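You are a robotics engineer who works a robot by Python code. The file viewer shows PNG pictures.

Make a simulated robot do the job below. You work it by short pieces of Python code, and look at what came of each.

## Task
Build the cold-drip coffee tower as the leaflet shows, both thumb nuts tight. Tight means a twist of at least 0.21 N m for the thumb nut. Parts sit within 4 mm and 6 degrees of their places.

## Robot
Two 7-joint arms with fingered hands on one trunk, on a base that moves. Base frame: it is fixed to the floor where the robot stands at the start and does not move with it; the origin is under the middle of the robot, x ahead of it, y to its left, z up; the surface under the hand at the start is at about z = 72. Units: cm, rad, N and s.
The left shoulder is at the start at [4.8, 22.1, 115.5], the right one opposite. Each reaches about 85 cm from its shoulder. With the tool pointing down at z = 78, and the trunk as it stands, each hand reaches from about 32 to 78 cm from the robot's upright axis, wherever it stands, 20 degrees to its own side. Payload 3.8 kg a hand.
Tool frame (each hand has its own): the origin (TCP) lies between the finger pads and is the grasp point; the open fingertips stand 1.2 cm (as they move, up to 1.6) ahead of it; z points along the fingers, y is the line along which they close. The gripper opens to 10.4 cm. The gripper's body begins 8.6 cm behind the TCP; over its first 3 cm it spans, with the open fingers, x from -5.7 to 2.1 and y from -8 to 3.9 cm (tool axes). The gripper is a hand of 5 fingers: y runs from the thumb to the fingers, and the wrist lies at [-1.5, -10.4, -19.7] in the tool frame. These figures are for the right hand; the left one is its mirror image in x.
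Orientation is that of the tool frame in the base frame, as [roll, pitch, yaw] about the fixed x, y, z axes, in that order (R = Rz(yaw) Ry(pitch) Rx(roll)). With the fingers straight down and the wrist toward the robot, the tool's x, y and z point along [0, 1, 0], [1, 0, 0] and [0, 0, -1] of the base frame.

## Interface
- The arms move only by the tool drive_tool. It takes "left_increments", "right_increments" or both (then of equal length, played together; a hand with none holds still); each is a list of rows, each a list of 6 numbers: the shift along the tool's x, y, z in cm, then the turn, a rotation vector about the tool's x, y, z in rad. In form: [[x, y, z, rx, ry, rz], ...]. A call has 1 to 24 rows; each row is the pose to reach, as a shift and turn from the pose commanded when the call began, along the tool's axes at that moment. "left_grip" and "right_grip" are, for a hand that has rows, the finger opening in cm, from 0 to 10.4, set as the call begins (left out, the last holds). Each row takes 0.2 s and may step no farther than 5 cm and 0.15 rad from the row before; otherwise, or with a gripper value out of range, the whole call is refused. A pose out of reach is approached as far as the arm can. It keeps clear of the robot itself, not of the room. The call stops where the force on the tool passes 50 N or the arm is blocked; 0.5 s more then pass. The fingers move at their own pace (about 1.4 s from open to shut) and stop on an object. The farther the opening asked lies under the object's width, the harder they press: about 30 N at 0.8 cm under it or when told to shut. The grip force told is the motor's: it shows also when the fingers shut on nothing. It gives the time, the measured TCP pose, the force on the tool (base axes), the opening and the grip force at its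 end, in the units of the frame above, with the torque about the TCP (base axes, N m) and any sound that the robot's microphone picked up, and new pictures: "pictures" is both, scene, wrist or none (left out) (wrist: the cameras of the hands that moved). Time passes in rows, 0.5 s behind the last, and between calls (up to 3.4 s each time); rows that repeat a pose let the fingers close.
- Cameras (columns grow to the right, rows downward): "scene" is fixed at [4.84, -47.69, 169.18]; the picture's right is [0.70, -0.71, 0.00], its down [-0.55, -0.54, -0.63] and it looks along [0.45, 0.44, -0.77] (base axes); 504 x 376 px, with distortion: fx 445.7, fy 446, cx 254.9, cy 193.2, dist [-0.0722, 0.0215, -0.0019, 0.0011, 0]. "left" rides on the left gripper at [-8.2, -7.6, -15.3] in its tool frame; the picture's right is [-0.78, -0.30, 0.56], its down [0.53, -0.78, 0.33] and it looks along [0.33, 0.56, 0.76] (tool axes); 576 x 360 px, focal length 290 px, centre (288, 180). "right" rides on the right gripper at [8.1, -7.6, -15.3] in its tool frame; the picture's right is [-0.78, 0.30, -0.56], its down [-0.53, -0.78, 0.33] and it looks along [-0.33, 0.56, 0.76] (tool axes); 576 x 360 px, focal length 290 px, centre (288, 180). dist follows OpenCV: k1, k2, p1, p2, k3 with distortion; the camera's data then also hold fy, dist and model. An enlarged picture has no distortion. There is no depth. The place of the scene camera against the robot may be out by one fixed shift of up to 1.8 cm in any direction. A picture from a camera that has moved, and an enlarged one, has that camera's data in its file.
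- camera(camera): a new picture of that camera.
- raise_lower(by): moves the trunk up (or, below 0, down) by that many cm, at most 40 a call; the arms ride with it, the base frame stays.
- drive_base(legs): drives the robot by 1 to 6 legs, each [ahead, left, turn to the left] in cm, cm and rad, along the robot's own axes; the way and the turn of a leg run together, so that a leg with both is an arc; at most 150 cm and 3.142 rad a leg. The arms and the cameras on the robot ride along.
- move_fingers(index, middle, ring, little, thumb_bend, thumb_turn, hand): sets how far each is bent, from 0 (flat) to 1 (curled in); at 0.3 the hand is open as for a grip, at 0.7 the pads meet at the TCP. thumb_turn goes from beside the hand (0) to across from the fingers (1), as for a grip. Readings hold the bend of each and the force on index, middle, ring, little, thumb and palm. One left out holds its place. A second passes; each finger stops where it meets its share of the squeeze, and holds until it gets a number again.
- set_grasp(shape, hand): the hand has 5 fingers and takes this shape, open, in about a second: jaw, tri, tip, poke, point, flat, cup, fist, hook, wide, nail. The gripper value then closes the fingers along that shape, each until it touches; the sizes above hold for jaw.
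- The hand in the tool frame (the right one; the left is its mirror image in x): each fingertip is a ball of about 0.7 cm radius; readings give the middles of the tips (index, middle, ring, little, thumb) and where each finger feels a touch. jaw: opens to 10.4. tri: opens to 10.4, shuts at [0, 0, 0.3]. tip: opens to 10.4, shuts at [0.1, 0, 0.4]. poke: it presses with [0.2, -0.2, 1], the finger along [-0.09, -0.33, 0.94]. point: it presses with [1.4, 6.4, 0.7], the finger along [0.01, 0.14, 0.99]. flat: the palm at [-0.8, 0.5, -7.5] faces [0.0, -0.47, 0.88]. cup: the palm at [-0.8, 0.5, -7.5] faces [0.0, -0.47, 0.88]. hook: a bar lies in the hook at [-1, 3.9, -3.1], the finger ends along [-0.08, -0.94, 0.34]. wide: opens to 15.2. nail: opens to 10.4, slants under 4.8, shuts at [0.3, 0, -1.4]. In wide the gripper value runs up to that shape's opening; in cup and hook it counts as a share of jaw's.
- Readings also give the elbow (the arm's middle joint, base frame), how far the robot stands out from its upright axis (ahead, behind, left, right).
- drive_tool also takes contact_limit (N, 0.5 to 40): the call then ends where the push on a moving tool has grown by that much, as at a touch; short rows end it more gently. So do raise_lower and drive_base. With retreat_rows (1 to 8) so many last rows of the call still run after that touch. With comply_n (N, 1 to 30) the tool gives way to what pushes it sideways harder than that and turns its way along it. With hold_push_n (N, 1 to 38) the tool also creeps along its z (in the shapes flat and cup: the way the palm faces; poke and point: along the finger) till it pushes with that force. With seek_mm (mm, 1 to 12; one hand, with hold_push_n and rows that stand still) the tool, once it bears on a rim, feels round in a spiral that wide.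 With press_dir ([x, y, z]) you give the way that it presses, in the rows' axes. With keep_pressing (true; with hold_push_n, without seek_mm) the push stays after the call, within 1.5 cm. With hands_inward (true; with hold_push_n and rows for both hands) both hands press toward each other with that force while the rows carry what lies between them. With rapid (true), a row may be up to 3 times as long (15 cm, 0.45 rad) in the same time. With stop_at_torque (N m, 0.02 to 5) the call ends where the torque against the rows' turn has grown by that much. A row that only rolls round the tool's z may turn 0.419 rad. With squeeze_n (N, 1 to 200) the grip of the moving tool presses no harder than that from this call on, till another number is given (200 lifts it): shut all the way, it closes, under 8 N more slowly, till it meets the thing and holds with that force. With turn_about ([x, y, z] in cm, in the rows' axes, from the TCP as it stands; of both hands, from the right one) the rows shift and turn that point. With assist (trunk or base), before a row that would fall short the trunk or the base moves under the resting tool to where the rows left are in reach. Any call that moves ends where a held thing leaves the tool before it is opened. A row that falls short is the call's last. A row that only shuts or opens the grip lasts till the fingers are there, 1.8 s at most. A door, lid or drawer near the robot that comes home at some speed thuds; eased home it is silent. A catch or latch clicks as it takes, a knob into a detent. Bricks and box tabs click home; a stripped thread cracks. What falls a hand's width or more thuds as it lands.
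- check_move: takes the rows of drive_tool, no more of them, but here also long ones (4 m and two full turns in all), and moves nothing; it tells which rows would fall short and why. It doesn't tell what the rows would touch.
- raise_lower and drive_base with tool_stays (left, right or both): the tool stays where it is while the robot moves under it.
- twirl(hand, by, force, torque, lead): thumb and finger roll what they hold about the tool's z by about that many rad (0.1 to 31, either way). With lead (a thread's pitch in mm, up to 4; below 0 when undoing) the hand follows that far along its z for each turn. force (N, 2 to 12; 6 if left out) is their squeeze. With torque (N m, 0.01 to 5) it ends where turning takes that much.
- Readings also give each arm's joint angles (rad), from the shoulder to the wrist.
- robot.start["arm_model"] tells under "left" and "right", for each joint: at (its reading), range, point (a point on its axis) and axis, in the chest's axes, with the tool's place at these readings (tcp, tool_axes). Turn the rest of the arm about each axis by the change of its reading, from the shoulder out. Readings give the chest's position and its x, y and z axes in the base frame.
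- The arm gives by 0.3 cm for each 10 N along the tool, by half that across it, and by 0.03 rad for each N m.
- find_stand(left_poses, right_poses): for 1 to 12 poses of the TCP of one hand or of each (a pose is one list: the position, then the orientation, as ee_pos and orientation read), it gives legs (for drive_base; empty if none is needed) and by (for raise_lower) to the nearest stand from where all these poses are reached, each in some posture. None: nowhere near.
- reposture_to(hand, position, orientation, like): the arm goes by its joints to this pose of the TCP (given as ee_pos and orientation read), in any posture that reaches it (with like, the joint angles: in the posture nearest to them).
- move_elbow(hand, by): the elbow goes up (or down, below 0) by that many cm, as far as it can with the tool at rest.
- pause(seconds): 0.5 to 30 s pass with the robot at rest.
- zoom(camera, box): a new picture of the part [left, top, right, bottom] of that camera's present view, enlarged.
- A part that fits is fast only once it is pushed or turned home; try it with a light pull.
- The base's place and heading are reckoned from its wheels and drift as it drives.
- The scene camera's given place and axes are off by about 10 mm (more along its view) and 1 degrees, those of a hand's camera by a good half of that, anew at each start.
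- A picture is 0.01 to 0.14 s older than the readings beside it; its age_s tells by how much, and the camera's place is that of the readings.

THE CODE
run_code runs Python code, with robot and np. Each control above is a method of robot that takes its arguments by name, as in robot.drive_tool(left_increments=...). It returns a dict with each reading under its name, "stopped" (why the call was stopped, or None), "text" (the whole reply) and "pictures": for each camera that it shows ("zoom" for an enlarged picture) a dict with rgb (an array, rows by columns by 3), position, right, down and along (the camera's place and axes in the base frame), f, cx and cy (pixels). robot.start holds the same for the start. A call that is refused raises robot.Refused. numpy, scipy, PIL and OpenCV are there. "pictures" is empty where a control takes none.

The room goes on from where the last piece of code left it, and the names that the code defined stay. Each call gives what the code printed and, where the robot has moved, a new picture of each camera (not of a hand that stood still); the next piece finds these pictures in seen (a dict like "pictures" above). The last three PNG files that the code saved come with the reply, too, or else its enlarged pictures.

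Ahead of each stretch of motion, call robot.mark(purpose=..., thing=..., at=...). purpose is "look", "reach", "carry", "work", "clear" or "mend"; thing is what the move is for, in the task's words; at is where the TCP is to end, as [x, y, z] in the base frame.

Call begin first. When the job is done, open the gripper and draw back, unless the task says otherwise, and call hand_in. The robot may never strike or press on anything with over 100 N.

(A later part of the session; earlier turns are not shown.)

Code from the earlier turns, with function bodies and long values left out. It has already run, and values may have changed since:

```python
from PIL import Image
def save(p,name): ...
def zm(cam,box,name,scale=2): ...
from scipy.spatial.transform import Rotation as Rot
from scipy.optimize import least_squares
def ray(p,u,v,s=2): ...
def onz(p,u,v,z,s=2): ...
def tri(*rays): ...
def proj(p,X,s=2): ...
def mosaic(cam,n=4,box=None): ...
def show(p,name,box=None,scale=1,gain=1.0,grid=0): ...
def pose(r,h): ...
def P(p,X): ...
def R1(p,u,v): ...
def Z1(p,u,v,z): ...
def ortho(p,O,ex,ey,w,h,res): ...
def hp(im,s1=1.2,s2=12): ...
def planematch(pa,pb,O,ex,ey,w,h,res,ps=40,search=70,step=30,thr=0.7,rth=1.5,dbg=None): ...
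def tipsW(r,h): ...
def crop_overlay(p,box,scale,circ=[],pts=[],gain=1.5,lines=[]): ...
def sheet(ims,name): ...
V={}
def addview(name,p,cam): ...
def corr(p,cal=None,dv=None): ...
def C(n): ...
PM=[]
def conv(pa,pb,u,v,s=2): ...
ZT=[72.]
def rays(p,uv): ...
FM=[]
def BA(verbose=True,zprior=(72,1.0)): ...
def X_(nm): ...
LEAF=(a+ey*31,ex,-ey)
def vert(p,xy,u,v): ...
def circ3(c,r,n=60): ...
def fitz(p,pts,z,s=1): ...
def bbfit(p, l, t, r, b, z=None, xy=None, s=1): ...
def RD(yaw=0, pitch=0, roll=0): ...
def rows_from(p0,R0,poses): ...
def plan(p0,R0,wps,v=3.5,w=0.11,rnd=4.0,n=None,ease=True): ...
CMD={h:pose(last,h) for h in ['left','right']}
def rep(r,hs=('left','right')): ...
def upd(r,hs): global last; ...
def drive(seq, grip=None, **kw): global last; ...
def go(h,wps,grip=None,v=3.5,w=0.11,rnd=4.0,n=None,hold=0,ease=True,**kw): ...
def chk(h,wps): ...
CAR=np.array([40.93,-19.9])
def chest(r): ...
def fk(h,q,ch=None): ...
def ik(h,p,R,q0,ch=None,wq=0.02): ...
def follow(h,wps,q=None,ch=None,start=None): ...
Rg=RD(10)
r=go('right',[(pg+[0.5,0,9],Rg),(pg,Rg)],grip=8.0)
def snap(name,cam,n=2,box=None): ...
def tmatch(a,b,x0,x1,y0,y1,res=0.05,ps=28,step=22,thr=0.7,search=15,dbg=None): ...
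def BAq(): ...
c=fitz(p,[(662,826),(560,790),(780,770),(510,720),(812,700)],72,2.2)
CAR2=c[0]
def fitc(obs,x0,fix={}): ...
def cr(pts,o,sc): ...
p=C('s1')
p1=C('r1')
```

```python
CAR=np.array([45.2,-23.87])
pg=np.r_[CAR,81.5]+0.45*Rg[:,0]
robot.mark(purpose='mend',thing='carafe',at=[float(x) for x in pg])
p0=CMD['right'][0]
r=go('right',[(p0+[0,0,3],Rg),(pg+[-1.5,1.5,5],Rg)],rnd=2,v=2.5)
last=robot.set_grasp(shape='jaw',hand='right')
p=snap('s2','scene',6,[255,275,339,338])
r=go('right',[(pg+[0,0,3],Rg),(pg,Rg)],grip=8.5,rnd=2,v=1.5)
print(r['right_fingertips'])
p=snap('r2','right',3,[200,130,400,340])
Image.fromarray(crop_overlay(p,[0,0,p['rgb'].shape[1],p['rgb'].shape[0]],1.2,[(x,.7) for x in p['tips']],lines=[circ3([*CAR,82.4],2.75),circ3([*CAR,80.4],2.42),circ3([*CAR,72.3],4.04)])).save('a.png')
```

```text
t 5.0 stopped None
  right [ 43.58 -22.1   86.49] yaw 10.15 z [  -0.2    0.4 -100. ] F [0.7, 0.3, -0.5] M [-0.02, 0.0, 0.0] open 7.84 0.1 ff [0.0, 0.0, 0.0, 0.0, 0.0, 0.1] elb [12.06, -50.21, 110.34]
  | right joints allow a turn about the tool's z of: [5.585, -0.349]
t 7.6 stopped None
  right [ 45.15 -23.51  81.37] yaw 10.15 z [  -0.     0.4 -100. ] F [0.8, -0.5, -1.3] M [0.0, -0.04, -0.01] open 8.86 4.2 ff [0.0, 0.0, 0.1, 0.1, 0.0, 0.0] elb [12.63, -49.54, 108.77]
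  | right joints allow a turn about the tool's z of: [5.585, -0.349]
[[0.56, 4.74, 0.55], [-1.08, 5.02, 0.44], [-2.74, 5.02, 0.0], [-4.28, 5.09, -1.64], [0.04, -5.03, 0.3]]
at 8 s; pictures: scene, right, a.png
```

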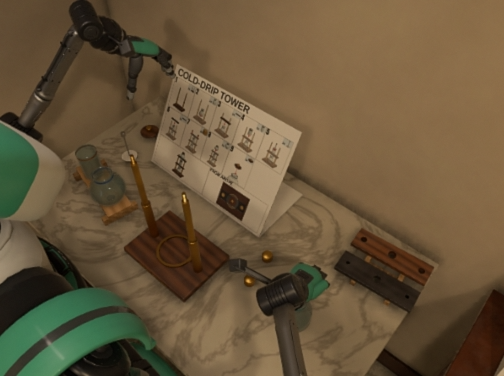

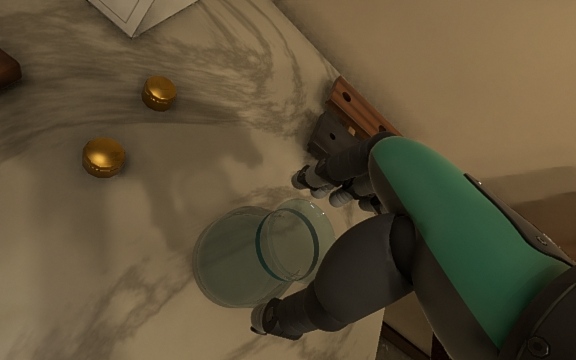

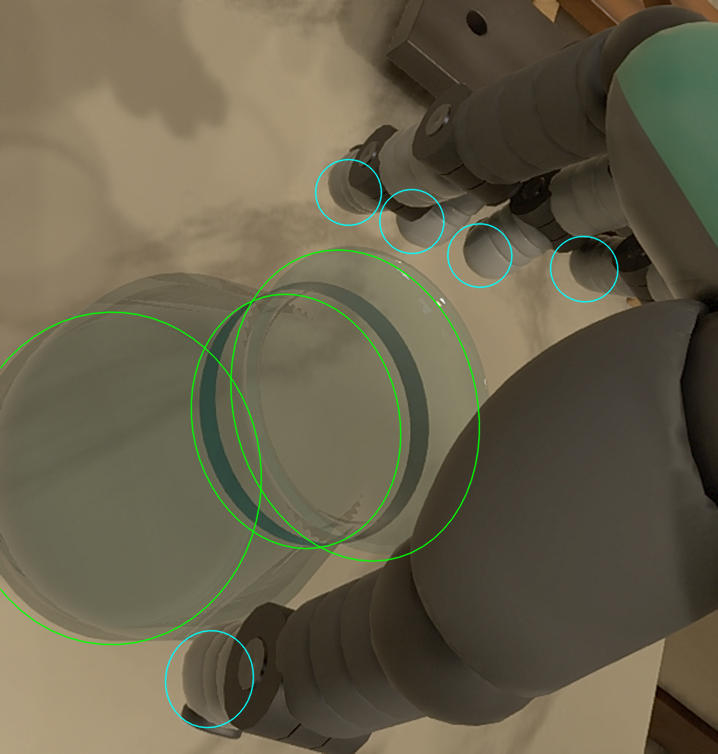

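```python
robot.mark(purpose='reach',thing='carafe',at=[float(x) for x in pg])
def grip(h,g,n=1,**kw):
    return drive({h:[CMD[h]]*n},{h:g},**kw)
r=grip('right',3.0,squeeze_n=12)
print(r['right_fingertips'],r['text'])
p=snap('r3','right',3,[180,130,380,340])
Image.fromarray(crop_overlay(p,[0,0,p['rgb'].shape[1],p['rgb'].shape[0]],1.2,[(x,.7) for x in p['tips']],lines=[circ3([*CAR,82.4],2.75),circ3([*CAR,80.4],2.42),circ3([*CAR,72.3],4.04)])).save('a.png')
```

```text
t 9.3 stopped None
  right [ 45.12 -23.52  81.37] yaw 10.04 z [   0.     0.2 -100. ] F [0.0, -0.1, -0.1] M [0.03, -0.02, 0.04] open 4.03 11.9 ff [3.1, 6.9, 0.1, 0.1, 10.7, 0.0] elb [12.63, -49.54, 108.77]
  | right joints allow a turn about the tool's z of: [5.585, -0.349]
[[0.61, 2.76, 0.34], [-1.12, 2.65, 0.36], [-2.69, 2.36, 0.04], [-4.28, 2.43, -1.3], [0.09, -2.8, 0.34]] time: 9.3
left_ee_pos: [52.47, 29.55, 105.03]
left_orientation: [3.141, 0.0, 1.57]
left_wrist_force: [0.1, 0.6, 1.0]
left_mean force: [-0.12, 0.0, -0.02]
left_moment: [0.0, -0.06, 0.03]
left_opening: 10.38
left_gripper_force: 0.0
left_shape: jaw
left_bend: [0.3, 0.3, 0.3, 0.3, 0.3, 0.97]
left_finger forces: [0.0, 0.0, 0.0, 0.0, 0.0, 0.0]
left_fingertips: [[-0.61, 5.78, 0.35], [1.15, 5.91, 0.42], [2.87, 5.97, -0.03], [4.31, 5.74, -1.91], [-0.02, -5.8, 0.25]]
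left_joint angles: [0.86, 0.721, -0.147, 1.967, 0.759, -1.848, 0.379]
left_elbow: [21.51, 40.93, 100.71]
right_ee_pos: [45.12, -23.52, 81.37]
right_orientation: [3.141, -0.002, 1.746]
right_wrist_force: [0.0, -0.1, -0.1]
right_mean force: [0.04, 0.05, 0.35]
right_moment: [0.03, -0.02, 0.04]
right_opening: 4.03
right_gripper_force: 11.9
right_shape: jaw
right_bend: [0.55, 0.54, 0.58, 0.59, 0.55, 1.0]
right_finger forces: [3.1, 6.9, 0.1, 0.1, 10.7, 0.0]
right_fingertips: [[0.61, 2.76, 0.34], [-1.12, 2.65, 0.36], [-2.69, 2.36, 0.04], [-4.28, 2.43, -1.3], [0.09, -2.8, 0.34]]
right_touch: [[0.52, 2.27, 0.32], [-1.03, 2.2, 0.36], -, -, [0.06, -2.25, 0.32]]
right_joint angles: [0.888, 1.312, -1.169, 2.19, -2.47, 0.911, -2.217]
right_elbow: [12.63, -49.54, 108.77]
right joints allow a turn about the tool's z of: [5.585, -0.349]
trunk travel left (down, up): [-23.2, 22.4]
robot x, y, heading: [0.0, -0.12, 0.002]
stands out: [60.1, 31.6, 48.7, 56.7]
chest position: [0.87, -0.05, 116.02]
chest axes: [[0.9912, 0.0, -0.1326], [0.0, 1.0, 0.0], [0.1326, 0.0, 0.9912]]
at 9 s; pictures: scene, right, a.png
```

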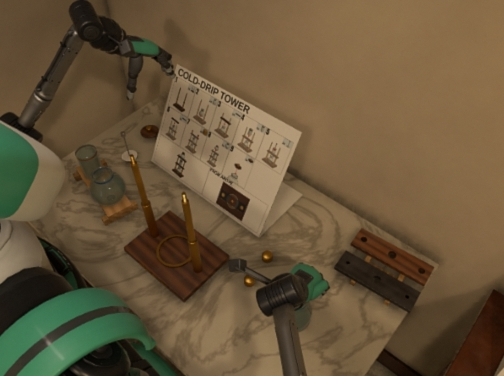

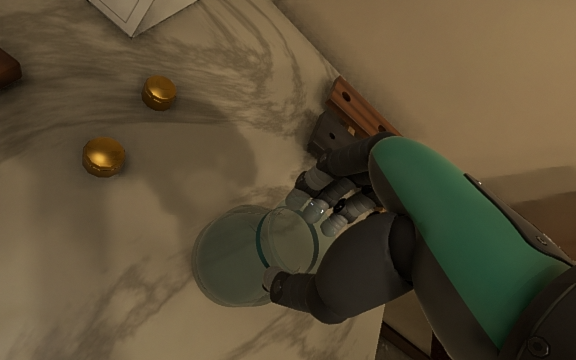

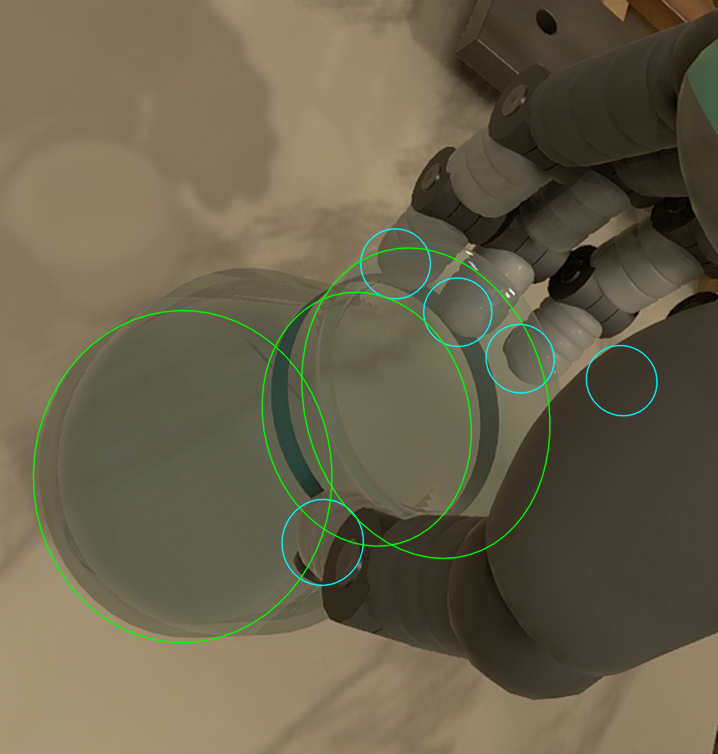

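```python
def tower():
    S=C('s0b');zb=73.8
    fl=Z1(S,309,567,zb);fr=Z1(S,569,778,zb);return fl,fr
PL,PR=tower();print(PL,PR)
def handsph(h,op=5):
    sx=1 if h=='right' else -1;o=op/2+.7
    L=[([-1.5,-10.4,-19.7],5.5),([-1.5,-6.5,-15],4.5),([-1.7,-2.5,-11],4.1),([-1.7,0.8,-8.6],4.1),([0.3,-3.5,-8],2.3),([0.2,-o-.8,-4],1.4),([0,-o,0.3],.9),([0.6,o,0.3],.8),([-2.8,o,0],.8),([-4.4,o,-1.6],.8),([0.8,o+1.5,-3.5],1.2),([-4.6,o+1,-4.5],1.2),([8.6,-8.3,-16.3],3.0),([5,-8.5,-17.5],1.5)]
    return np.array([[sx*c[0],c[1],c[2],r] for c,r in L])
def segd(X,a,b):
    a=np.array(a,float);b=np.array(b,float);t=np.clip((X-a)@(b-a)/((b-a)@(b-a)),0,1);return np.linalg.norm(X-a-t[:,None]*(b-a),axis=1)
OBS={}
def clear(h,poses,load=[],op=5,q=None,ch=None):
    q=np.array(last[h+'_joint angles']) if q is None else q
    sp=np.vstack([handsph(h,op)]+[np.array([l],float) for l in load]);out={};qs=[]
    for i,(p,R) in enumerate(poses):
        q,e=ik(h,p,R,q,ch);pts=fk(h,q,ch)[2];qs.append(q)
        X=p+sp[:,:3]@R.T;rr=sp[:,3]
        arm=np.array([pts[3]+(pts[5]-pts[3])*t for t in np.linspace(0,1,8)])
        X=np.vstack([X,arm]);rr=np.r_[rr,[6,5,4.5,4,3.5,3.5,3.5,4]]
        d={'PL':segd(X,PL,[*PL[:2],102])-rr-.9,'PR':segd(X,PR,[*PR[:2],102])-rr-.9,'wall':(79.7-0.068*X[:,1]-X[:,0])-rr,'ikerr':np.array([-e])}
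        a=np.array([52.7,38.7,72.5]);ex,ey=LEAF[1],-LEAF[2];w=X-a;u=np.clip(w@ex,0,42);v=np.clip(w@ey,0,31)
        d['leaf']=np.linalg.norm(w-u[:,None]*ex-v[:,None]*ey,axis=1)-rr
        for k,(a,b,r_) in OBS.items(): d[k]=segd(X,a,b)-rr-r_
        for k,v in d.items():
            if k not in out or v.min()<out[k][0]: out[k]=(round(float(v.min()),1),i,int(v.argmin()))
    qs=np.array(qs);print(out,'qmin',qs.min(0),'qmax',qs.max(0));return q
TC=(PL+PR)[:2]/2
off=np.array([-0.2,0.05,0])
pt=np.r_[TC,81.4+1.8]-Rg@off
p0=CMD['right'][0]
wps=[(p0+[0,0,5],Rg),([45.5,-12,100.5],Rg),([45.5,1,101.5],Rg),([43.5,8.3,99],Rg),(pt+[0,0,7],Rg),(pt+[0,0,1.3],Rg)]
ps=plan(*CMD['right'],wps,v=3.2);print(len(ps))
clear('right',ps,load=[[-.2,0,6.5,4.2],[-.2,0,1,2.8]]);
```

```text
[36.7  16.21 73.8 ] [37.68  0.51 73.8 ]
21
{'PL': (2.8, 20, 14), 'PR': (1.2, 16, 2), 'wall': (28.4, 11, 11), 'ikerr': (-0.0, 20, 0), 'leaf': (14.1, 20, 14)} qmin [ 0.91  0.25 -1.57  1.99 -2.68  0.94 -2.25] qmax [ 1.44  1.34 -1.02  2.31 -2.17  1.77 -1.62]
at 9 s; pictures: none, as the robot has not moved
```

```python
robot.mark(purpose='carry',thing='carafe',at=[float(x) for x in pt])
wps=[(p0+[0,0,5],Rg),([45.5,-12,100.5],Rg),([45.5,1,101.5],Rg),([43.5,9.2,99],Rg),(pt+[0,0.4,7],Rg),(pt+[0,0,1.3],Rg)]
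r=go('right',wps,v=3.0)
print(r['right_fingertips'],r.get('right_touch'))
p=snap('r4','right',3)
show(p,'a.png',box=[300,200,1300,1080],gain=1.6)
p=snap('s4','scene',6,[135,215,219,278]);show(p,'b.png',scale=2,gain=1.6)
```

```text
t 14.9 stopped None
  right [37.28  8.48 84.33] yaw 10.10 z [  -0.2   -0.  -100. ] F [-0.2, -0.1, -1.1] M [-0.01, 0.02, 0.01] open 3.71 11.8 ff [3.5, 7.8, 0.0, 0.0, 10.8, 0.0] elb [32.16, -27.1, 106.0]
  | right joints allow a turn about the tool's z of: [4.887, -1.222]
[[0.6, 2.66, 0.34], [-1.15, 2.68, 0.52], [-2.7, 2.2, -0.07], [-4.28, 2.43, -1.3], [-0.05, -2.89, 0.32]] [[0.36, 2.24, 0.42], [-0.98, 2.27, 0.54], None, None, [-0.11, -2.32, 0.39]]
at 15 s; pictures: scene, right, a.png, b.png
```

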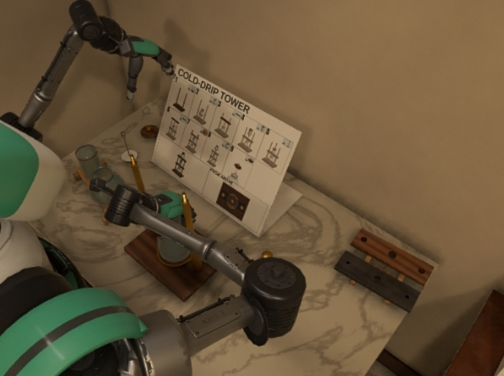

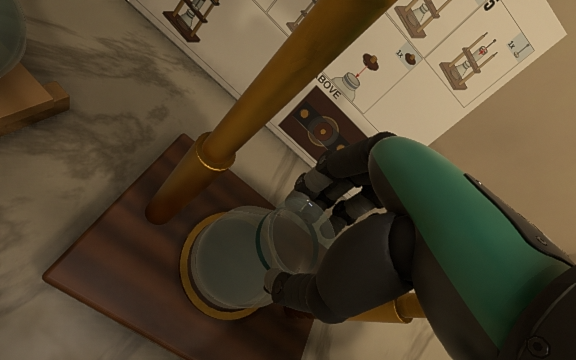

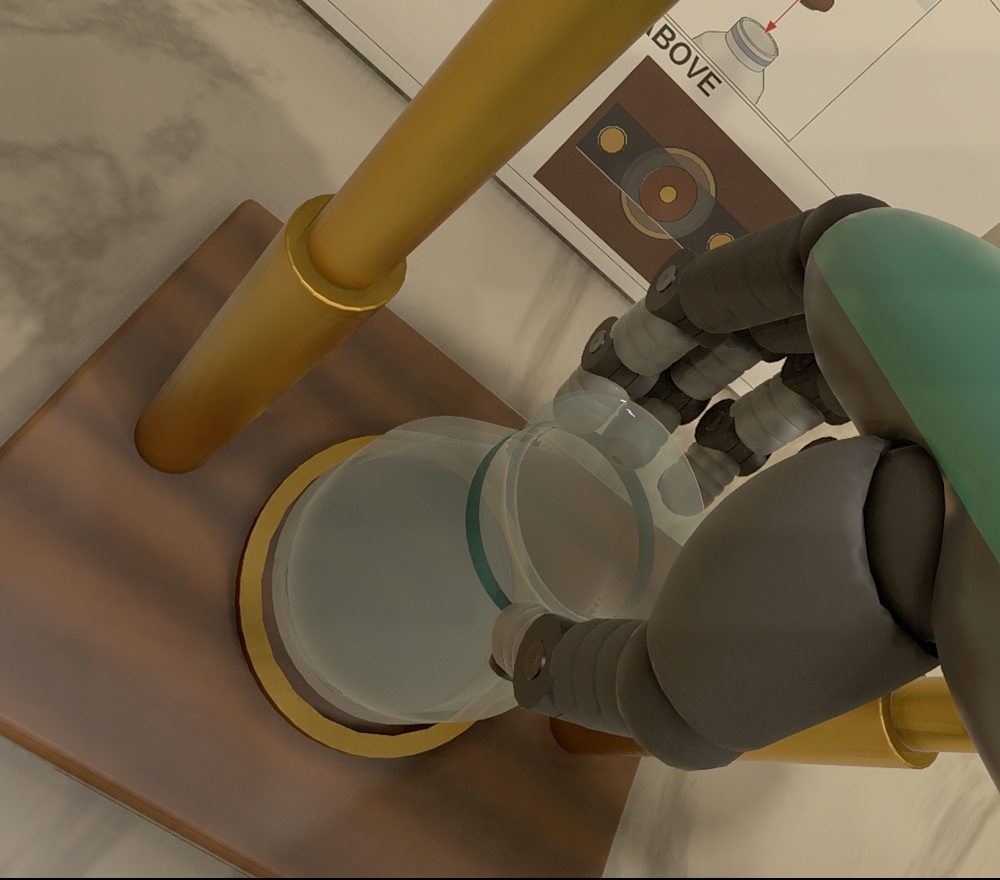

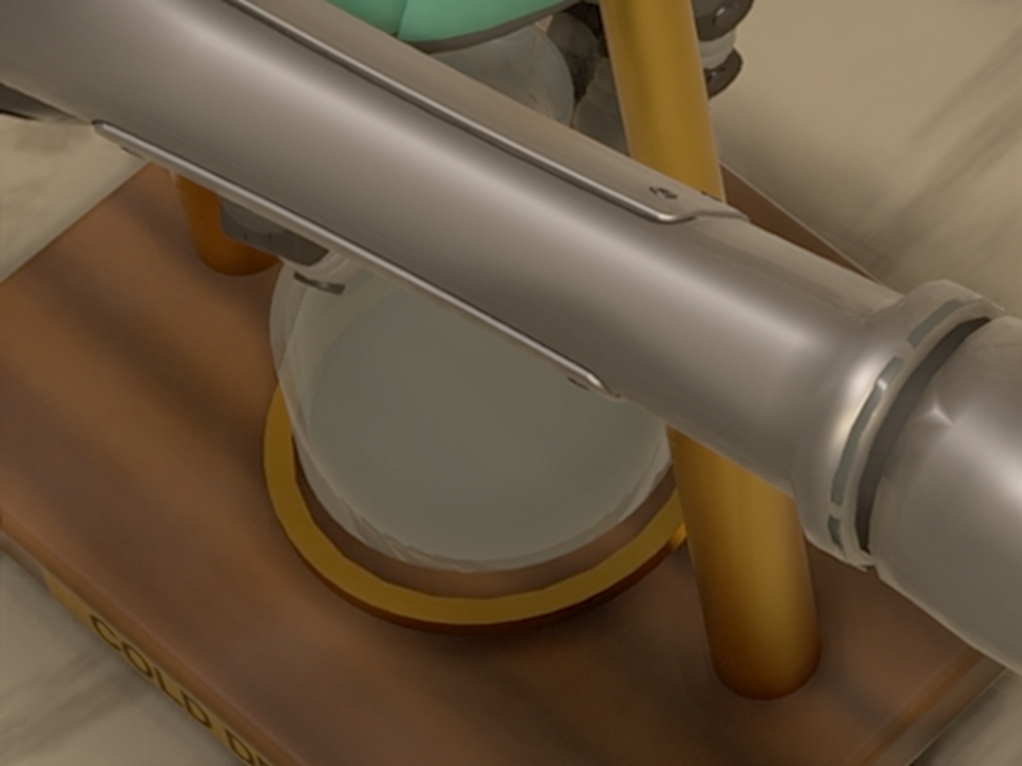

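```python
tmatch('s0','r4',25,60,5,45);tmatch('l0','r4',38,58,10,45,thr=0.6)
m=planematch(C('s0'),C('r4'),*LEAF,840,620,0.05,ps=25,step=30,search=20); print(len(m[0])); FM.append(('s0','r4',*m))
m=planematch(C('l0'),C('r4'),*LEAF,840,620,0.05,ps=25,step=30,search=20); print(len(m[0])); FM.append(('l0','r4',*m))
tmatch('s0','r3',25,80,-30,8) 
BAq()
def ringfit():
    a=C('r4');b=C('s4');o=(300,200)
    ri=fitc([(a,cr([(262,590),(272,535),(300,492),(340,462),(275,655),(312,705),(360,730),(400,735),(437,724)],o,1)),(b,cr([(294,440),(303,500),(345,555),(410,590),(475,599),(560,585),(630,548),(672,497)],(0,0),2))],[37,8,74,4.2])
    cb=fitc([(a,cr([(272,590),(283,530),(310,487),(285,655),(320,698),(370,720)],o,1)),(b,cr([(298,450),(320,497),(375,547),(460,572),(540,565),(610,530),(665,475)],(0,0),2))],[37,8,75,4.0])
    print('ring',ri,'\ncarafe',cb)
    sh=fitc([(a,cr([(286,245),(293,270),(320,298),(355,310),(390,298),(406,268),(300,208),(328,195)],o,1)),(C('s0b'),[(226,385),(254,406),(283,383),(238,401),(272,400)])],[37,16,86,1.1]);print('shoulderL',sh)
    return ri[0],cb[0]
ri,cb=ringfit();PL,PR=tower();print(PL,PR,(PL+PR)/2)
```

```text
s0 r4 59
l0 r4 74
45
46
s0 r3 None
scene [ 1.76 -0.99  2.24] [0.54 0.34 0.07] sd [0.14 0.11 0.11] [0.06 0.07 0.06]
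left [-0.66 -0.15 -1.45] [0.15 0.21 0.08] sd [0.07 0.06 0.09] [0.11 0.12 0.08]
right [-0.34 -0.33 -0.57] [ 0.51  0.48 -0.67] sd [0.05 0.04 0.07] [0.08 0.07 0.06]
table 72.19 0.09
[('s0r0', 0.028), ('s0l0', 0.019), ('r0r1', 0.018), ('s0r1', 0.018), ('s0r4', 0.031), ('l0r4', 0.02), ('s0l0', 0.008), ('r0l0', 0.005), ('s0r0', 0.016), ('s0r4', 0.009), ('l0r4', 0.007)]
ring (array([37.04,  7.93, 74.83,  4.15]), np.float64(0.042)) 
carafe (array([37.11,  8.04, 75.33,  3.99]), np.float64(0.072))
shoulderL (array([36.55, 15.73, 87.04,  1.09]), np.float64(0.061))
[36.73 16.27 73.8 ] [37.69  0.58 73.8 ] [37.21  8.43 73.8 ]
at 15 s; pictures: none, as the robot has not moved
```

```python
a=C('r4');S=C('s0b');o=(300,200)
ft=fitc([(a,cr([(134,437),(140,455),(155,468),(180,474),(198,467)],o,1)),(S,[(286,575),(296,587),(309,591),(325,586),(335,567)])],[37,16,74,1.1]);print(ft)
ftR=fitc([(a,cr([(551,720),(557,742),(575,753)],o,1)),(C('s4'),cr([(713,660),(730,688),(766,699),(800,688),(821,655)],(0,0),2))],[37,0,74,1.1],fix={3:1.1});print(ftR)
shR=fitc([(a,cr([(882,705),(890,738),(910,762),(925,768)],o,1)),(S,[(507,604),(537,626),(567,603),(518,621),(556,621)])],[37,0,87,1.1],fix={3:1.1});print(shR)
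print([Z1(S,*u,74.5)[:2] for u in [(399,425),(762,700),(484,966),(117,655)]])
print(Z1(a,546,399,74.5),Z1(a,131,820,74.5))
print(CMD['right'][0],pose(last,'right')[0])
Image.fromarray(crop_overlay(S,[0,0,825,1034],1,lines=[circ3(ri[:3],4.15),circ3(ft[0][:3],1.1),circ3(ftR[0][:3],1.1),circ3([*ft[0][:2],87.04],1.1),circ3([*ftR[0][:2],87.04],1.1)])).save('a.png')
```

```text
(array([36.49, 15.73, 74.34,  1.06]), np.float64(0.08))
(array([37.5 ,  0.16, 74.44,  1.1 ]), np.float64(0.028))
(array([37.52,  0.13, 87.19,  1.1 ]), np.float64(0.075))
[array([43.97, 19.04]), array([45.36, -2.67]), array([29.85, -3.62]), array([28.28, 17.94])]
[43.75 19.31 74.5 ] [28.63 18.32 74.5 ]
[37.11  8.55 84.5 ] [37.28  8.48 84.33]
at 15 s; pictures: a.png
```

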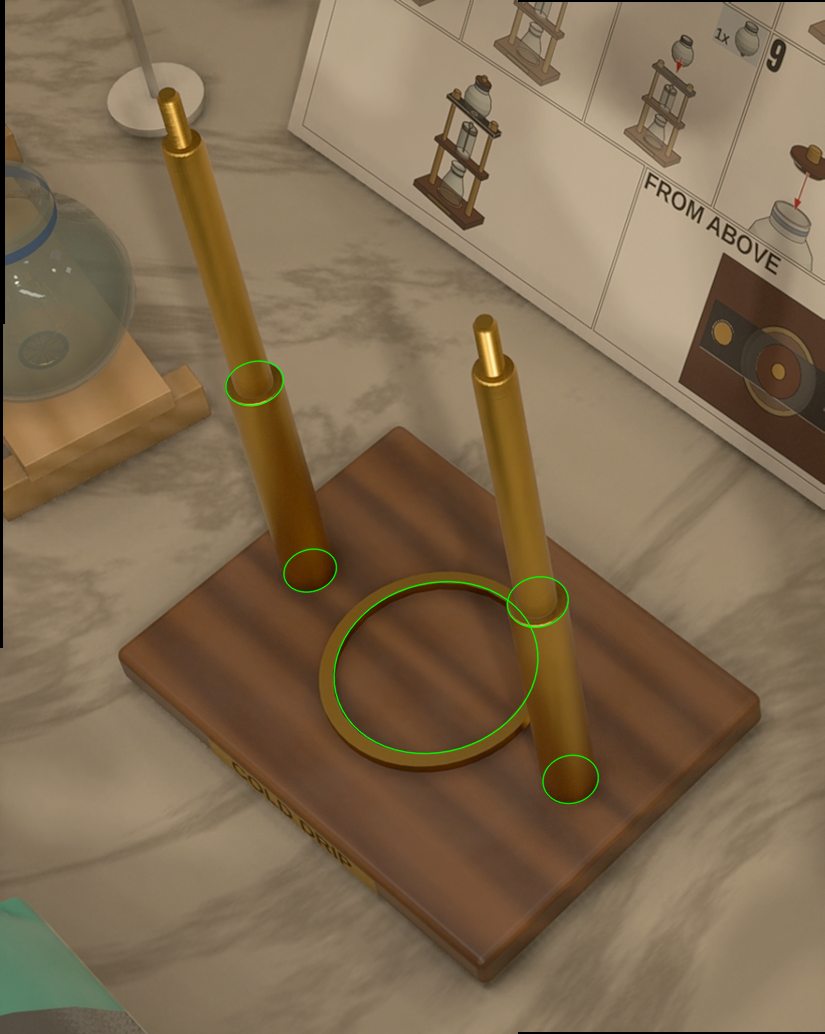

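```python
PL=np.array([36.53,15.73,74.4]);PR=np.array([37.51,0.15,74.4]);TC=(PL+PR)[:2]/2
p0,R0=CMD['right']
d=np.array([-0.08,-0.11,0])
ps=[(p0+d+[0,0,-z],R0) for z in [0.1,0.3,0.5,0.7,0.9,1.1,1.3]]
r=drive({'right':ps},contact_limit=3)
print(r['right_fingertips'])
p=snap('r5','right',3,[150,170,342,340]);q=snap('s5','scene',6,[135,215,219,278])
sheet([crop_overlay(p,[0,0,p['rgb'].shape[1],p['rgb'].shape[0]],1.2,gain=1.7),crop_overlay(q,[60,100,420,376],2,gain=1.7)],'a.png')
```

```text
t 16.9 stopped stopped in row 7 (right hand): the force on the tool changed by as much as was asked; the commanded pose now lies on the row's line, as far along as the tool got
  right [37.16  8.43 83.76] yaw 10.10 z [  -0.2   -0.  -100. ] F [0.7, 0.1, -1.4] M [-0.02, -0.02, -0.02] open 3.76 12.0 ff [3.1, 8.2, 0.0, 0.0, 11.4, 0.1] elb [31.99, -27.12, 105.65]
  | right joints allow a turn about the tool's z of: [4.887, -1.222]
  | stopped in row 7 (right hand): the force on the tool changed by as much as was asked; the commanded pose now lies on the row's line, as far along as the tool got
[[0.63, 2.64, 0.41], [-1.09, 2.57, 0.35], [-2.7, 2.2, -0.07], [-4.28, 2.43, -1.3], [-0.05, -2.89, 0.32]]
at 17 s; pictures: scene, right, a.png
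```

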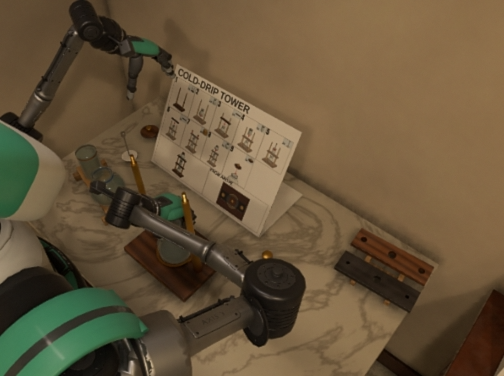

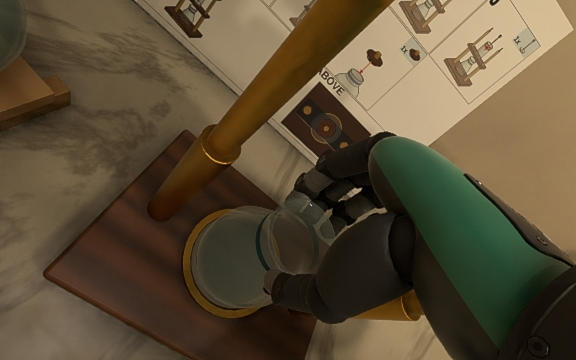

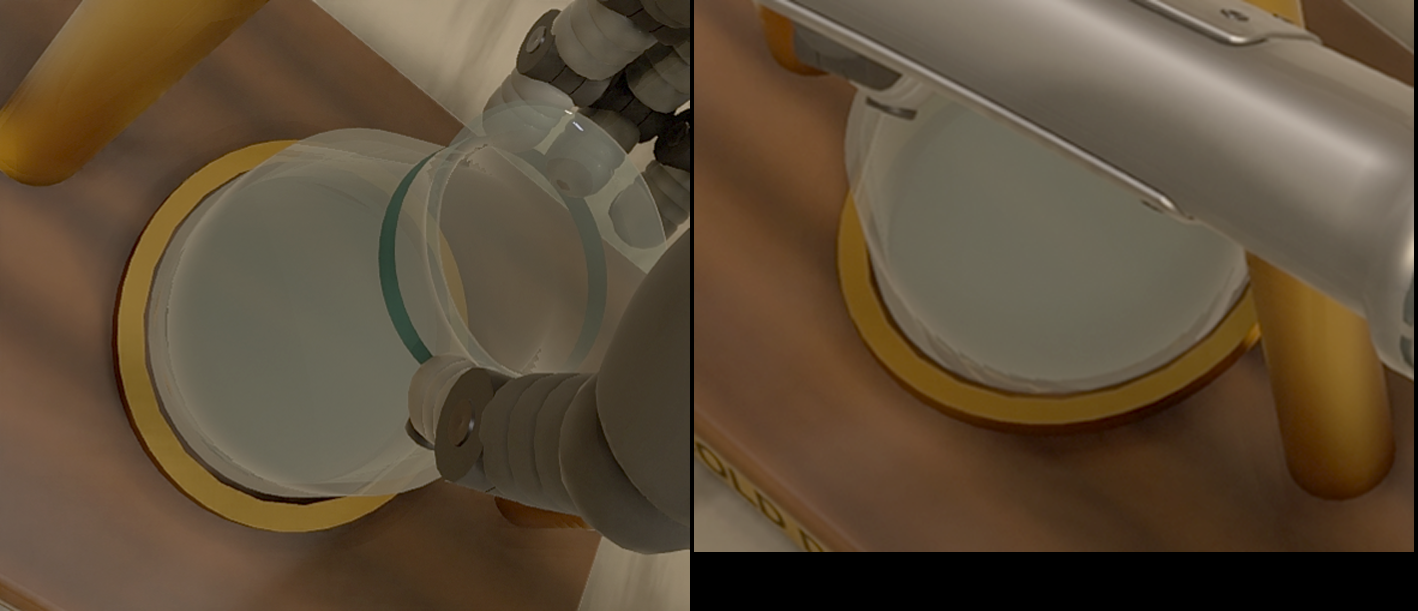

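```python
for nm in ['brL','brM','brR','bkL','bkM','bkR']: print(nm,X_(nm))
bl,bm,br_=X_('brL'),X_('brM'),X_('brR')
yb=np.degrees(np.arctan2(-(bl-br_)[0],(bl-br_)[1]));print(yb)
Rb=RD(yb)
p0,R0=CMD['right']
pb=(bl+bm+br_)/3+1.0*Rb[:,0]; pb[2]=bm[2]-0.5+0.35;print(pb)
wps=[(p0+[0,0.3,7],R0),([44,8.5,100],R0),([47,0,103],R0),([56,-18,102],Rb),([pb[0]-4,pb[1],94],Rb)]
chk('right',wps)
ps=plan(p0,R0,wps,v=3.5);print(len(ps));clear('right',ps,op=7);
```

```text
brL [ 72.15 -23.62  74.91]
brM [ 73.24 -31.33  74.95]
brR [ 74.35 -39.06  74.94]
bkL [ 63.85 -24.79  74.98]
bkM [ 64.94 -32.49  74.97]
bkR [ 66.06 -40.23  74.94]
8.096566850432199
[ 73.11 -30.34  74.8 ]
every row is in reach
right fingertips at the last pose, as now bent (base frame): [[71.4, -29.4, 93.5], [71.6, -31.1, 93.5], [71.5, -32.8, 93.9], [71.9, -34.3, 95.2], [66.0, -30.8, 93.6]]
22
{'PL': (3.8, 1, 3), 'PR': (1.7, 0, 2), 'wall': (5.8, 21, 10), 'ikerr': (-0.0, 21, 0), 'leaf': (14.8, 11, 7)} qmin [ 1.39  0.27 -1.67  1.15 -2.57  1.04 -2.94] qmax [ 1.6   0.94 -1.18  2.1  -1.94  1.68 -1.52]
at 17 s; pictures: scene
```

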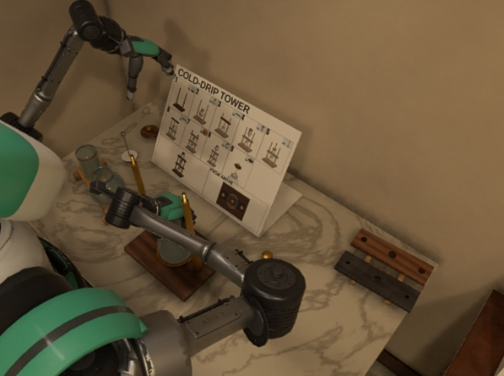

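```python
robot.mark(purpose='clear',thing='carafe',at=[44,8.5,100])
r=grip('right',7.2)
p0,R0=CMD['right']
robot.mark(purpose='reach',thing='brown middle board',at=[float(x) for x in pb])
wps=[(p0+[0,0.2,7],R0),([44,8.5,100],R0),([47,0,103],R0),([56,-18,102],Rb),([pb[0]-6,pb[1],94],Rb)]
r=go('right',wps,v=3.6)
r=robot.raise_lower(by=-10);upd(r,['left','right']);print(r['chest position'],r['chest axes'],r['right_joint angles'],r['trunk travel left (down, up)'])
chk('right',[(pb+[0,0,4],Rb),(pb,Rb)])
follow('right',[(pb+[0,0,4],Rb),(pb,Rb)])
p=snap('s6','scene',5,[125,160,225,290]);show(p,'a.png',gain=1.6,scale=1.3)
```

```text
t 18.2 stopped None
  right [37.18  8.43 83.72] yaw 10.10 z [  -0.2   -0.  -100. ] F [-0.7, 0.3, 0.2] M [-0.03, 0.01, 0.0] open 7.07 0.0 ff [0.0, 0.0, 0.0, 0.1, 0.1, 0.1] elb [31.99, -27.12, 105.65]
  | right joints allow a turn about the tool's z of: [4.887, -1.222]
t 22.8 stopped None
  right [ 66.83 -30.5   94.1 ] yaw 8.15 z [   0.     0.2 -100. ] F [-0.2, -0.6, -0.6] M [-0.02, 0.02, 0.01] open 7.02 0.0 ff [0.0, 0.1, 0.0, 0.0, 0.0, 0.1] elb [25.05, -42.44, 110.67]
  | right joints allow a turn about the tool's z of: [1.745, 0.0]
t 24.6 stopped None
  left [52.41 29.57 95.13] yaw 0.18 z [   1.     0.3 -100. ] F [-0.7, -0.5, -0.7] M [0.02, -0.01, 0.03] open 10.38 0.0 ff [0.0, 0.0, 0.1, 0.1, 0.0, 0.1] elb [24.28, 42.77, 89.68]
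  right [ 66.84 -30.4   84.29] yaw 8.09 z [   0.8    0.  -100. ] F [0.5, -0.2, 0.8] M [-0.02, -0.01, 0.02] open 7.02 0.1 ff [0.1, 0.0, 0.0, 0.1, 0.0, 0.0] elb [26.51, -44.9, 98.59]
[4.82, 0.08, 105.09] [[0.9629, 0.0, -0.27], [0.0, 1.0, 0.0], [0.27, 0.0, 0.9629]] [1.464, 0.983, -1.052, 1.513, -2.004, 1.131, -2.8] [-13.2, 32.4]
every row is in reach
right fingertips at the last pose, as now bent (base frame): [[77.3, -29.2, 73.9], [77.5, -31.0, 74.0], [77.7, -32.4, 74.2], [78.2, -33.9, 75.6], [68.7, -31.0, 74.1]]
[ 73.11 -30.34  78.8 ] q [ 1.48  0.75 -1.09  1.12 -2.01  1.01 -2.97] err 0.00 elbow [ 30.77 -39.98  96.97]
[ 73.11 -30.34  74.8 ] q [ 1.42  0.73 -1.1   1.08 -2.03  0.93 -2.98] err 0.00 elbow [ 30.66 -39.5   95.56]
at 25 s; pictures: scene, right, left, a.png
```

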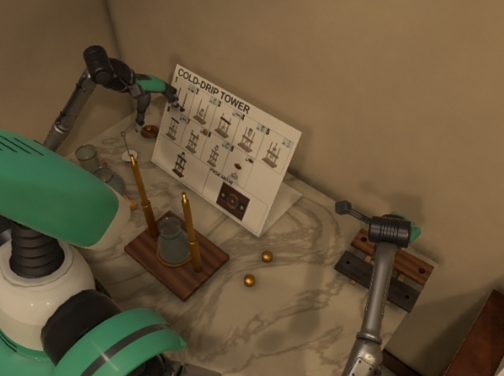

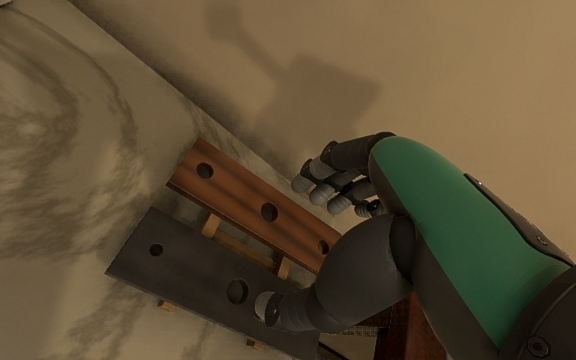

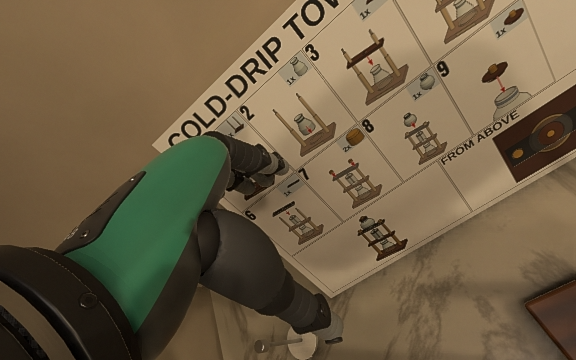

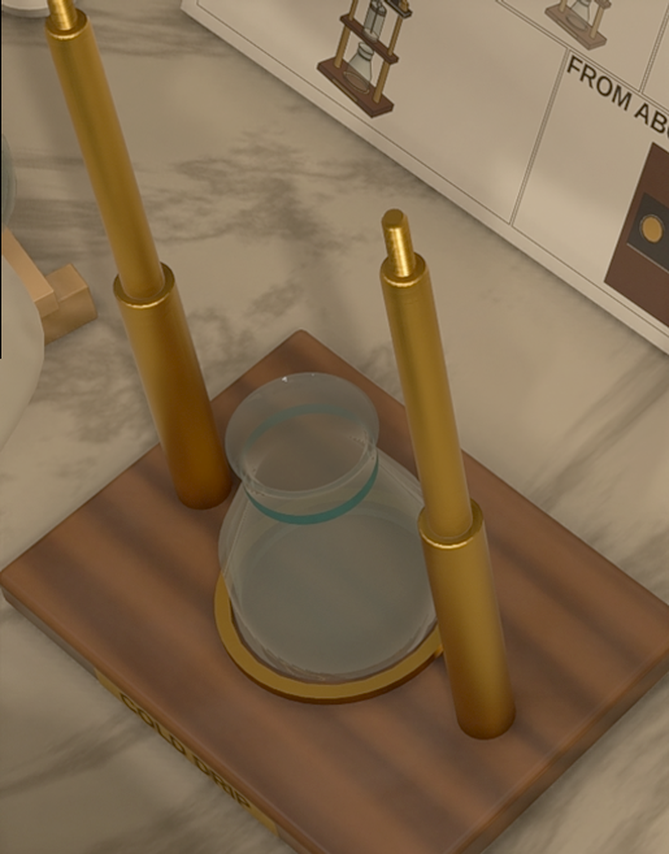

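```python
print('rim',bbfit(C('s6'),225,372,381,500,xy=TC,s=1.3), bbfit(C('s6'),225,372,381,500,z=84.65,s=1.3))
snap('r6','right',3);snap('l6','left',2);snap('s7','scene',3,[150,100,450,376])
tmatch('s7','r6',50,82,-42,0);tmatch('r0','r6',50,82,-42,0);tmatch('s0','l6',38,60,10,48,thr=0.6)
m=planematch(C('s0'),C('l6'),*LEAF,840,620,0.05,ps=25,step=35,search=20); print(len(m[0])); FM.append(('s0','l6',*m))
m=planematch(C('l0'),C('l6'),*LEAF,840,620,0.05,ps=25,step=35,search=20); print(len(m[0])); FM.append(('l0','l6',*m))
BAq()
def board_lines(c,yaw,z,rh,rc=1.06,L=19.9,W=5.8,sp=15.63,t=1.0,R=None):
    R=Rot.from_euler('z',yaw,degrees=True).as_matrix() if R is None else R;c=np.array([c[0],c[1],z])
    cs=np.array([[W/2,L/2,0],[W/2,-L/2,0],[-W/2,-L/2,0],[-W/2,L/2,0],[W/2,L/2,0]])
    return [c+cs@R.T]+[c+circ3([0,y,0],r)@R.T for y,r in [(sp/2,rh),(0,rc),(-sp/2,rh)]]
bl,bm,br_=X_('brL'),X_('brM'),X_('brR');kl,km,kr=X_('bkL'),X_('bkM'),X_('bkR');print(bl,bm,br_,kl,km,kr)
Image.fromarray(crop_overlay(C('r6'),[280,380,1100,1080],1.3,[(x,.6) for x in V['r6']['tips']],lines=board_lines(bm,yb,bm[2],.85)+board_lines(km,yb,km[2],.5))).save('a.png')
```

```text
rim (array([84.85,  2.74]), array([-0.4,  0.6,  0.5, -0.6])) (array([37.09,  8.07,  2.75]), array([-0.5,  0.6,  0.5, -0.6]))
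s7 r6 95
r0 r6 116
s0 l6 62
153
146
scene [ 1.81 -1.01  2.18] [0.52 0.31 0.09] sd [0.12 0.1  0.09] [0.05 0.06 0.04]
left [-0.65 -0.31 -1.41] [0.07 0.16 0.1 ] sd [0.06 0.07 0.08] [0.09 0.1  0.06]
right [-0.35 -0.34 -0.57] [ 0.49  0.44 -0.67] sd [0.05 0.04 0.07] [0.06 0.06 0.05]
table 72.13 0.08
[('s0r0', 0.028), ('s0l0', 0.019), ('r0r1', 0.018), ('s0r1', 0.018), ('s0r4', 0.031), ('l0r4', 0.02), ('s7r6', 0.013), ('r0r6', 0.026), ('s0l6', 0.014), ('s0l0', 0.008), ('r0l0', 0.005), ('s0r0', 0.015), ('s0r4', 0.009), ('l0r4', 0.006), ('s0l6', 0.007), ('l0l6', 0.01)]
[ 72.16 -23.62  74.85] [ 73.24 -31.34  74.89] [ 74.35 -39.07  74.88] [ 63.85 -24.8   74.92] [ 64.94 -32.5   74.91] [ 66.06 -40.25  74.88]
at 25 s; pictures: a.png
```

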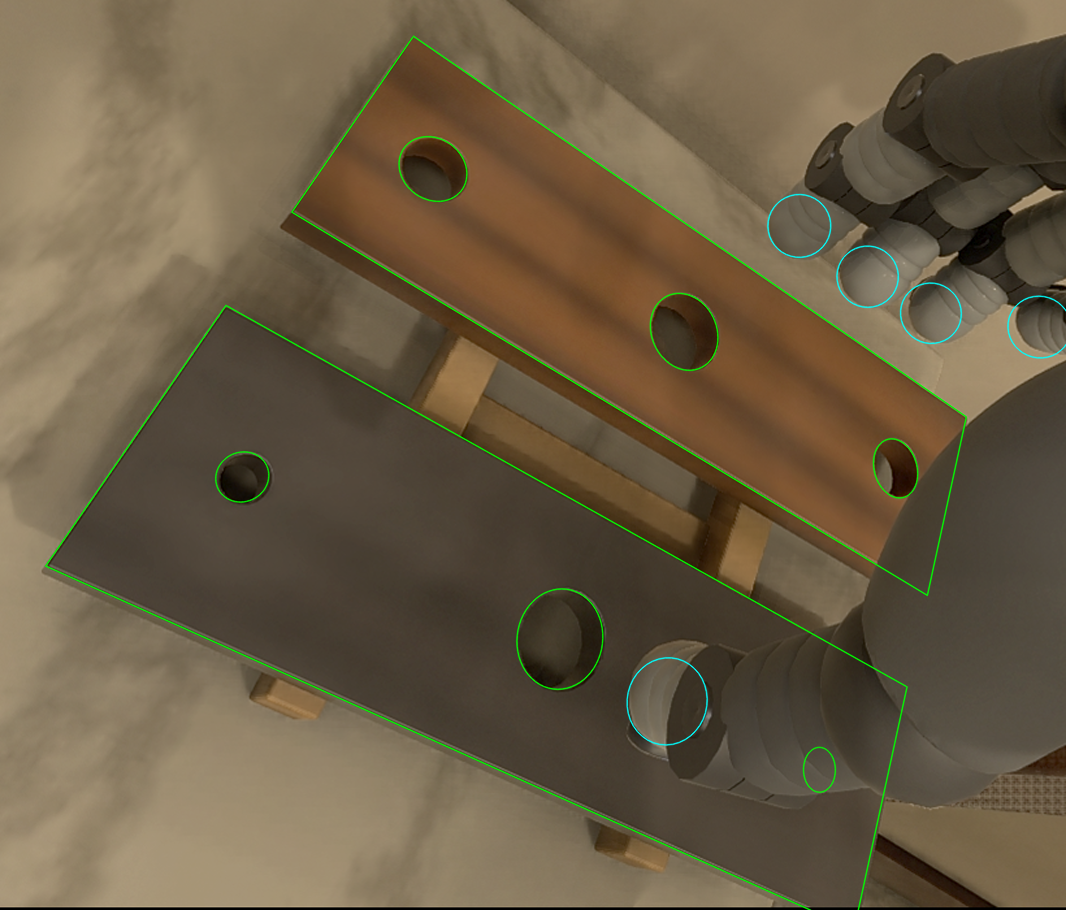

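```python
pb=(bl+bm+br_)/3+1.0*Rb[:,0]; pb[2]=bm[2]-0.5+0.35;print(pb)
r=go('right',[(pb+[0,0,4.5],Rb),(pb+[0,0,2.0],Rb)],grip=6.8,v=2.2,rnd=2)
print(r['right_fingertips'],r['right_joint angles'],tipsW(r,'right'))
```

```text
[ 73.11 -30.36  74.74]
t 26.4 stopped None
  right [ 72.99 -30.37  76.2 ] yaw 8.32 z [  -0.6   -0.2 -100. ] F [0.6, 0.1, -0.8] M [0.0, -0.02, 0.02] open 6.67 0.0 ff [0.0, 0.1, 0.1, 0.1, 0.0, 0.0] elb [30.84, -39.87, 96.04]
  | right joints allow a turn about the tool's z of: [1.571, 0.0]
[[0.52, 4.09, 0.38], [-1.09, 4.18, 0.3], [-2.63, 4.14, 0.14], [-4.23, 4.3, -1.26], [-0.02, -4.11, 0.35]] [1.44, 0.742, -1.101, 1.101, -2.023, 0.965, -2.969] [[ 76.96 -29.26  75.79]
 [ 77.28 -30.84  75.87]
 [ 77.47 -32.37  76.04]
 [ 77.86 -33.93  77.44]
 [ 68.92 -30.99  75.88]]
at 26 s; pictures: scene, right
```

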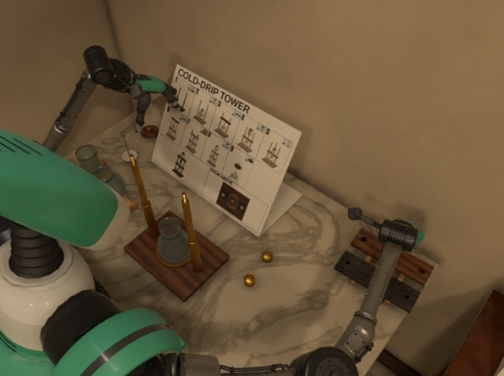

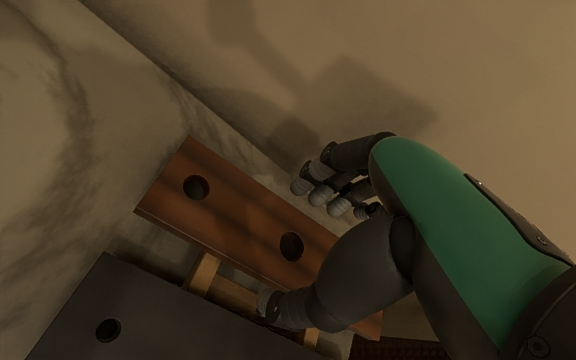

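```python
def sync(*hs):
    for h in hs: CMD[h]=pose(last,h)
sync('right')
r=go('right',[(pb,Rb)],n=3,contact_limit=5)
if not r['stopped']:
    r=grip('right',4.6,squeeze_n=20)
    print(r['right_fingertips'],r.get('right_touch'))
p=snap('r7','right',3,[100,110,400,360])
Image.fromarray(crop_overlay(p,[0,0,p['rgb'].shape[1],p['rgb'].shape[0]],1.2,[(x,.6) for x in p['tips']],lines=board_lines(bm,yb,bm[2],.85))).save('a.png')
```

```text
t 27.4 stopped None
  right [ 73.18 -30.28  74.84] yaw 7.80 z [  -0.1    0.4 -100. ] F [0.1, 0.0, -0.4] M [0.0, -0.01, 0.01] open 6.67 0.0 ff [0.0, 0.1, 0.1, 0.0, 0.0, 0.0] elb [30.77, -39.66, 95.66]
  | right joints allow a turn about the tool's z of: [1.396, 0.0]
t 28.7 stopped None
  right [ 73.17 -30.28  74.85] yaw 7.80 z [   0.1    0.4 -100. ] F [0.6, 0.0, -0.2] M [-0.01, 0.03, 0.0] open 4.99 18.4 ff [10.3, 5.8, 2.2, 0.1, 18.1, 0.0] elb [30.77, -39.66, 95.66]
  | right joints allow a turn about the tool's z of: [1.396, 0.0]
[[0.57, 3.39, 0.4], [-1.1, 3.39, 0.4], [-2.84, 3.34, 0.01], [-4.23, 3.04, -1.26], [0.08, -3.34, 0.3]] [[0.59, 2.92, 0.38], [-1.06, 2.92, 0.43], [-2.84, 2.83, 0.08], None, [0.07, -2.95, 0.41]]
at 29 s; pictures: scene, right, a.png
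```

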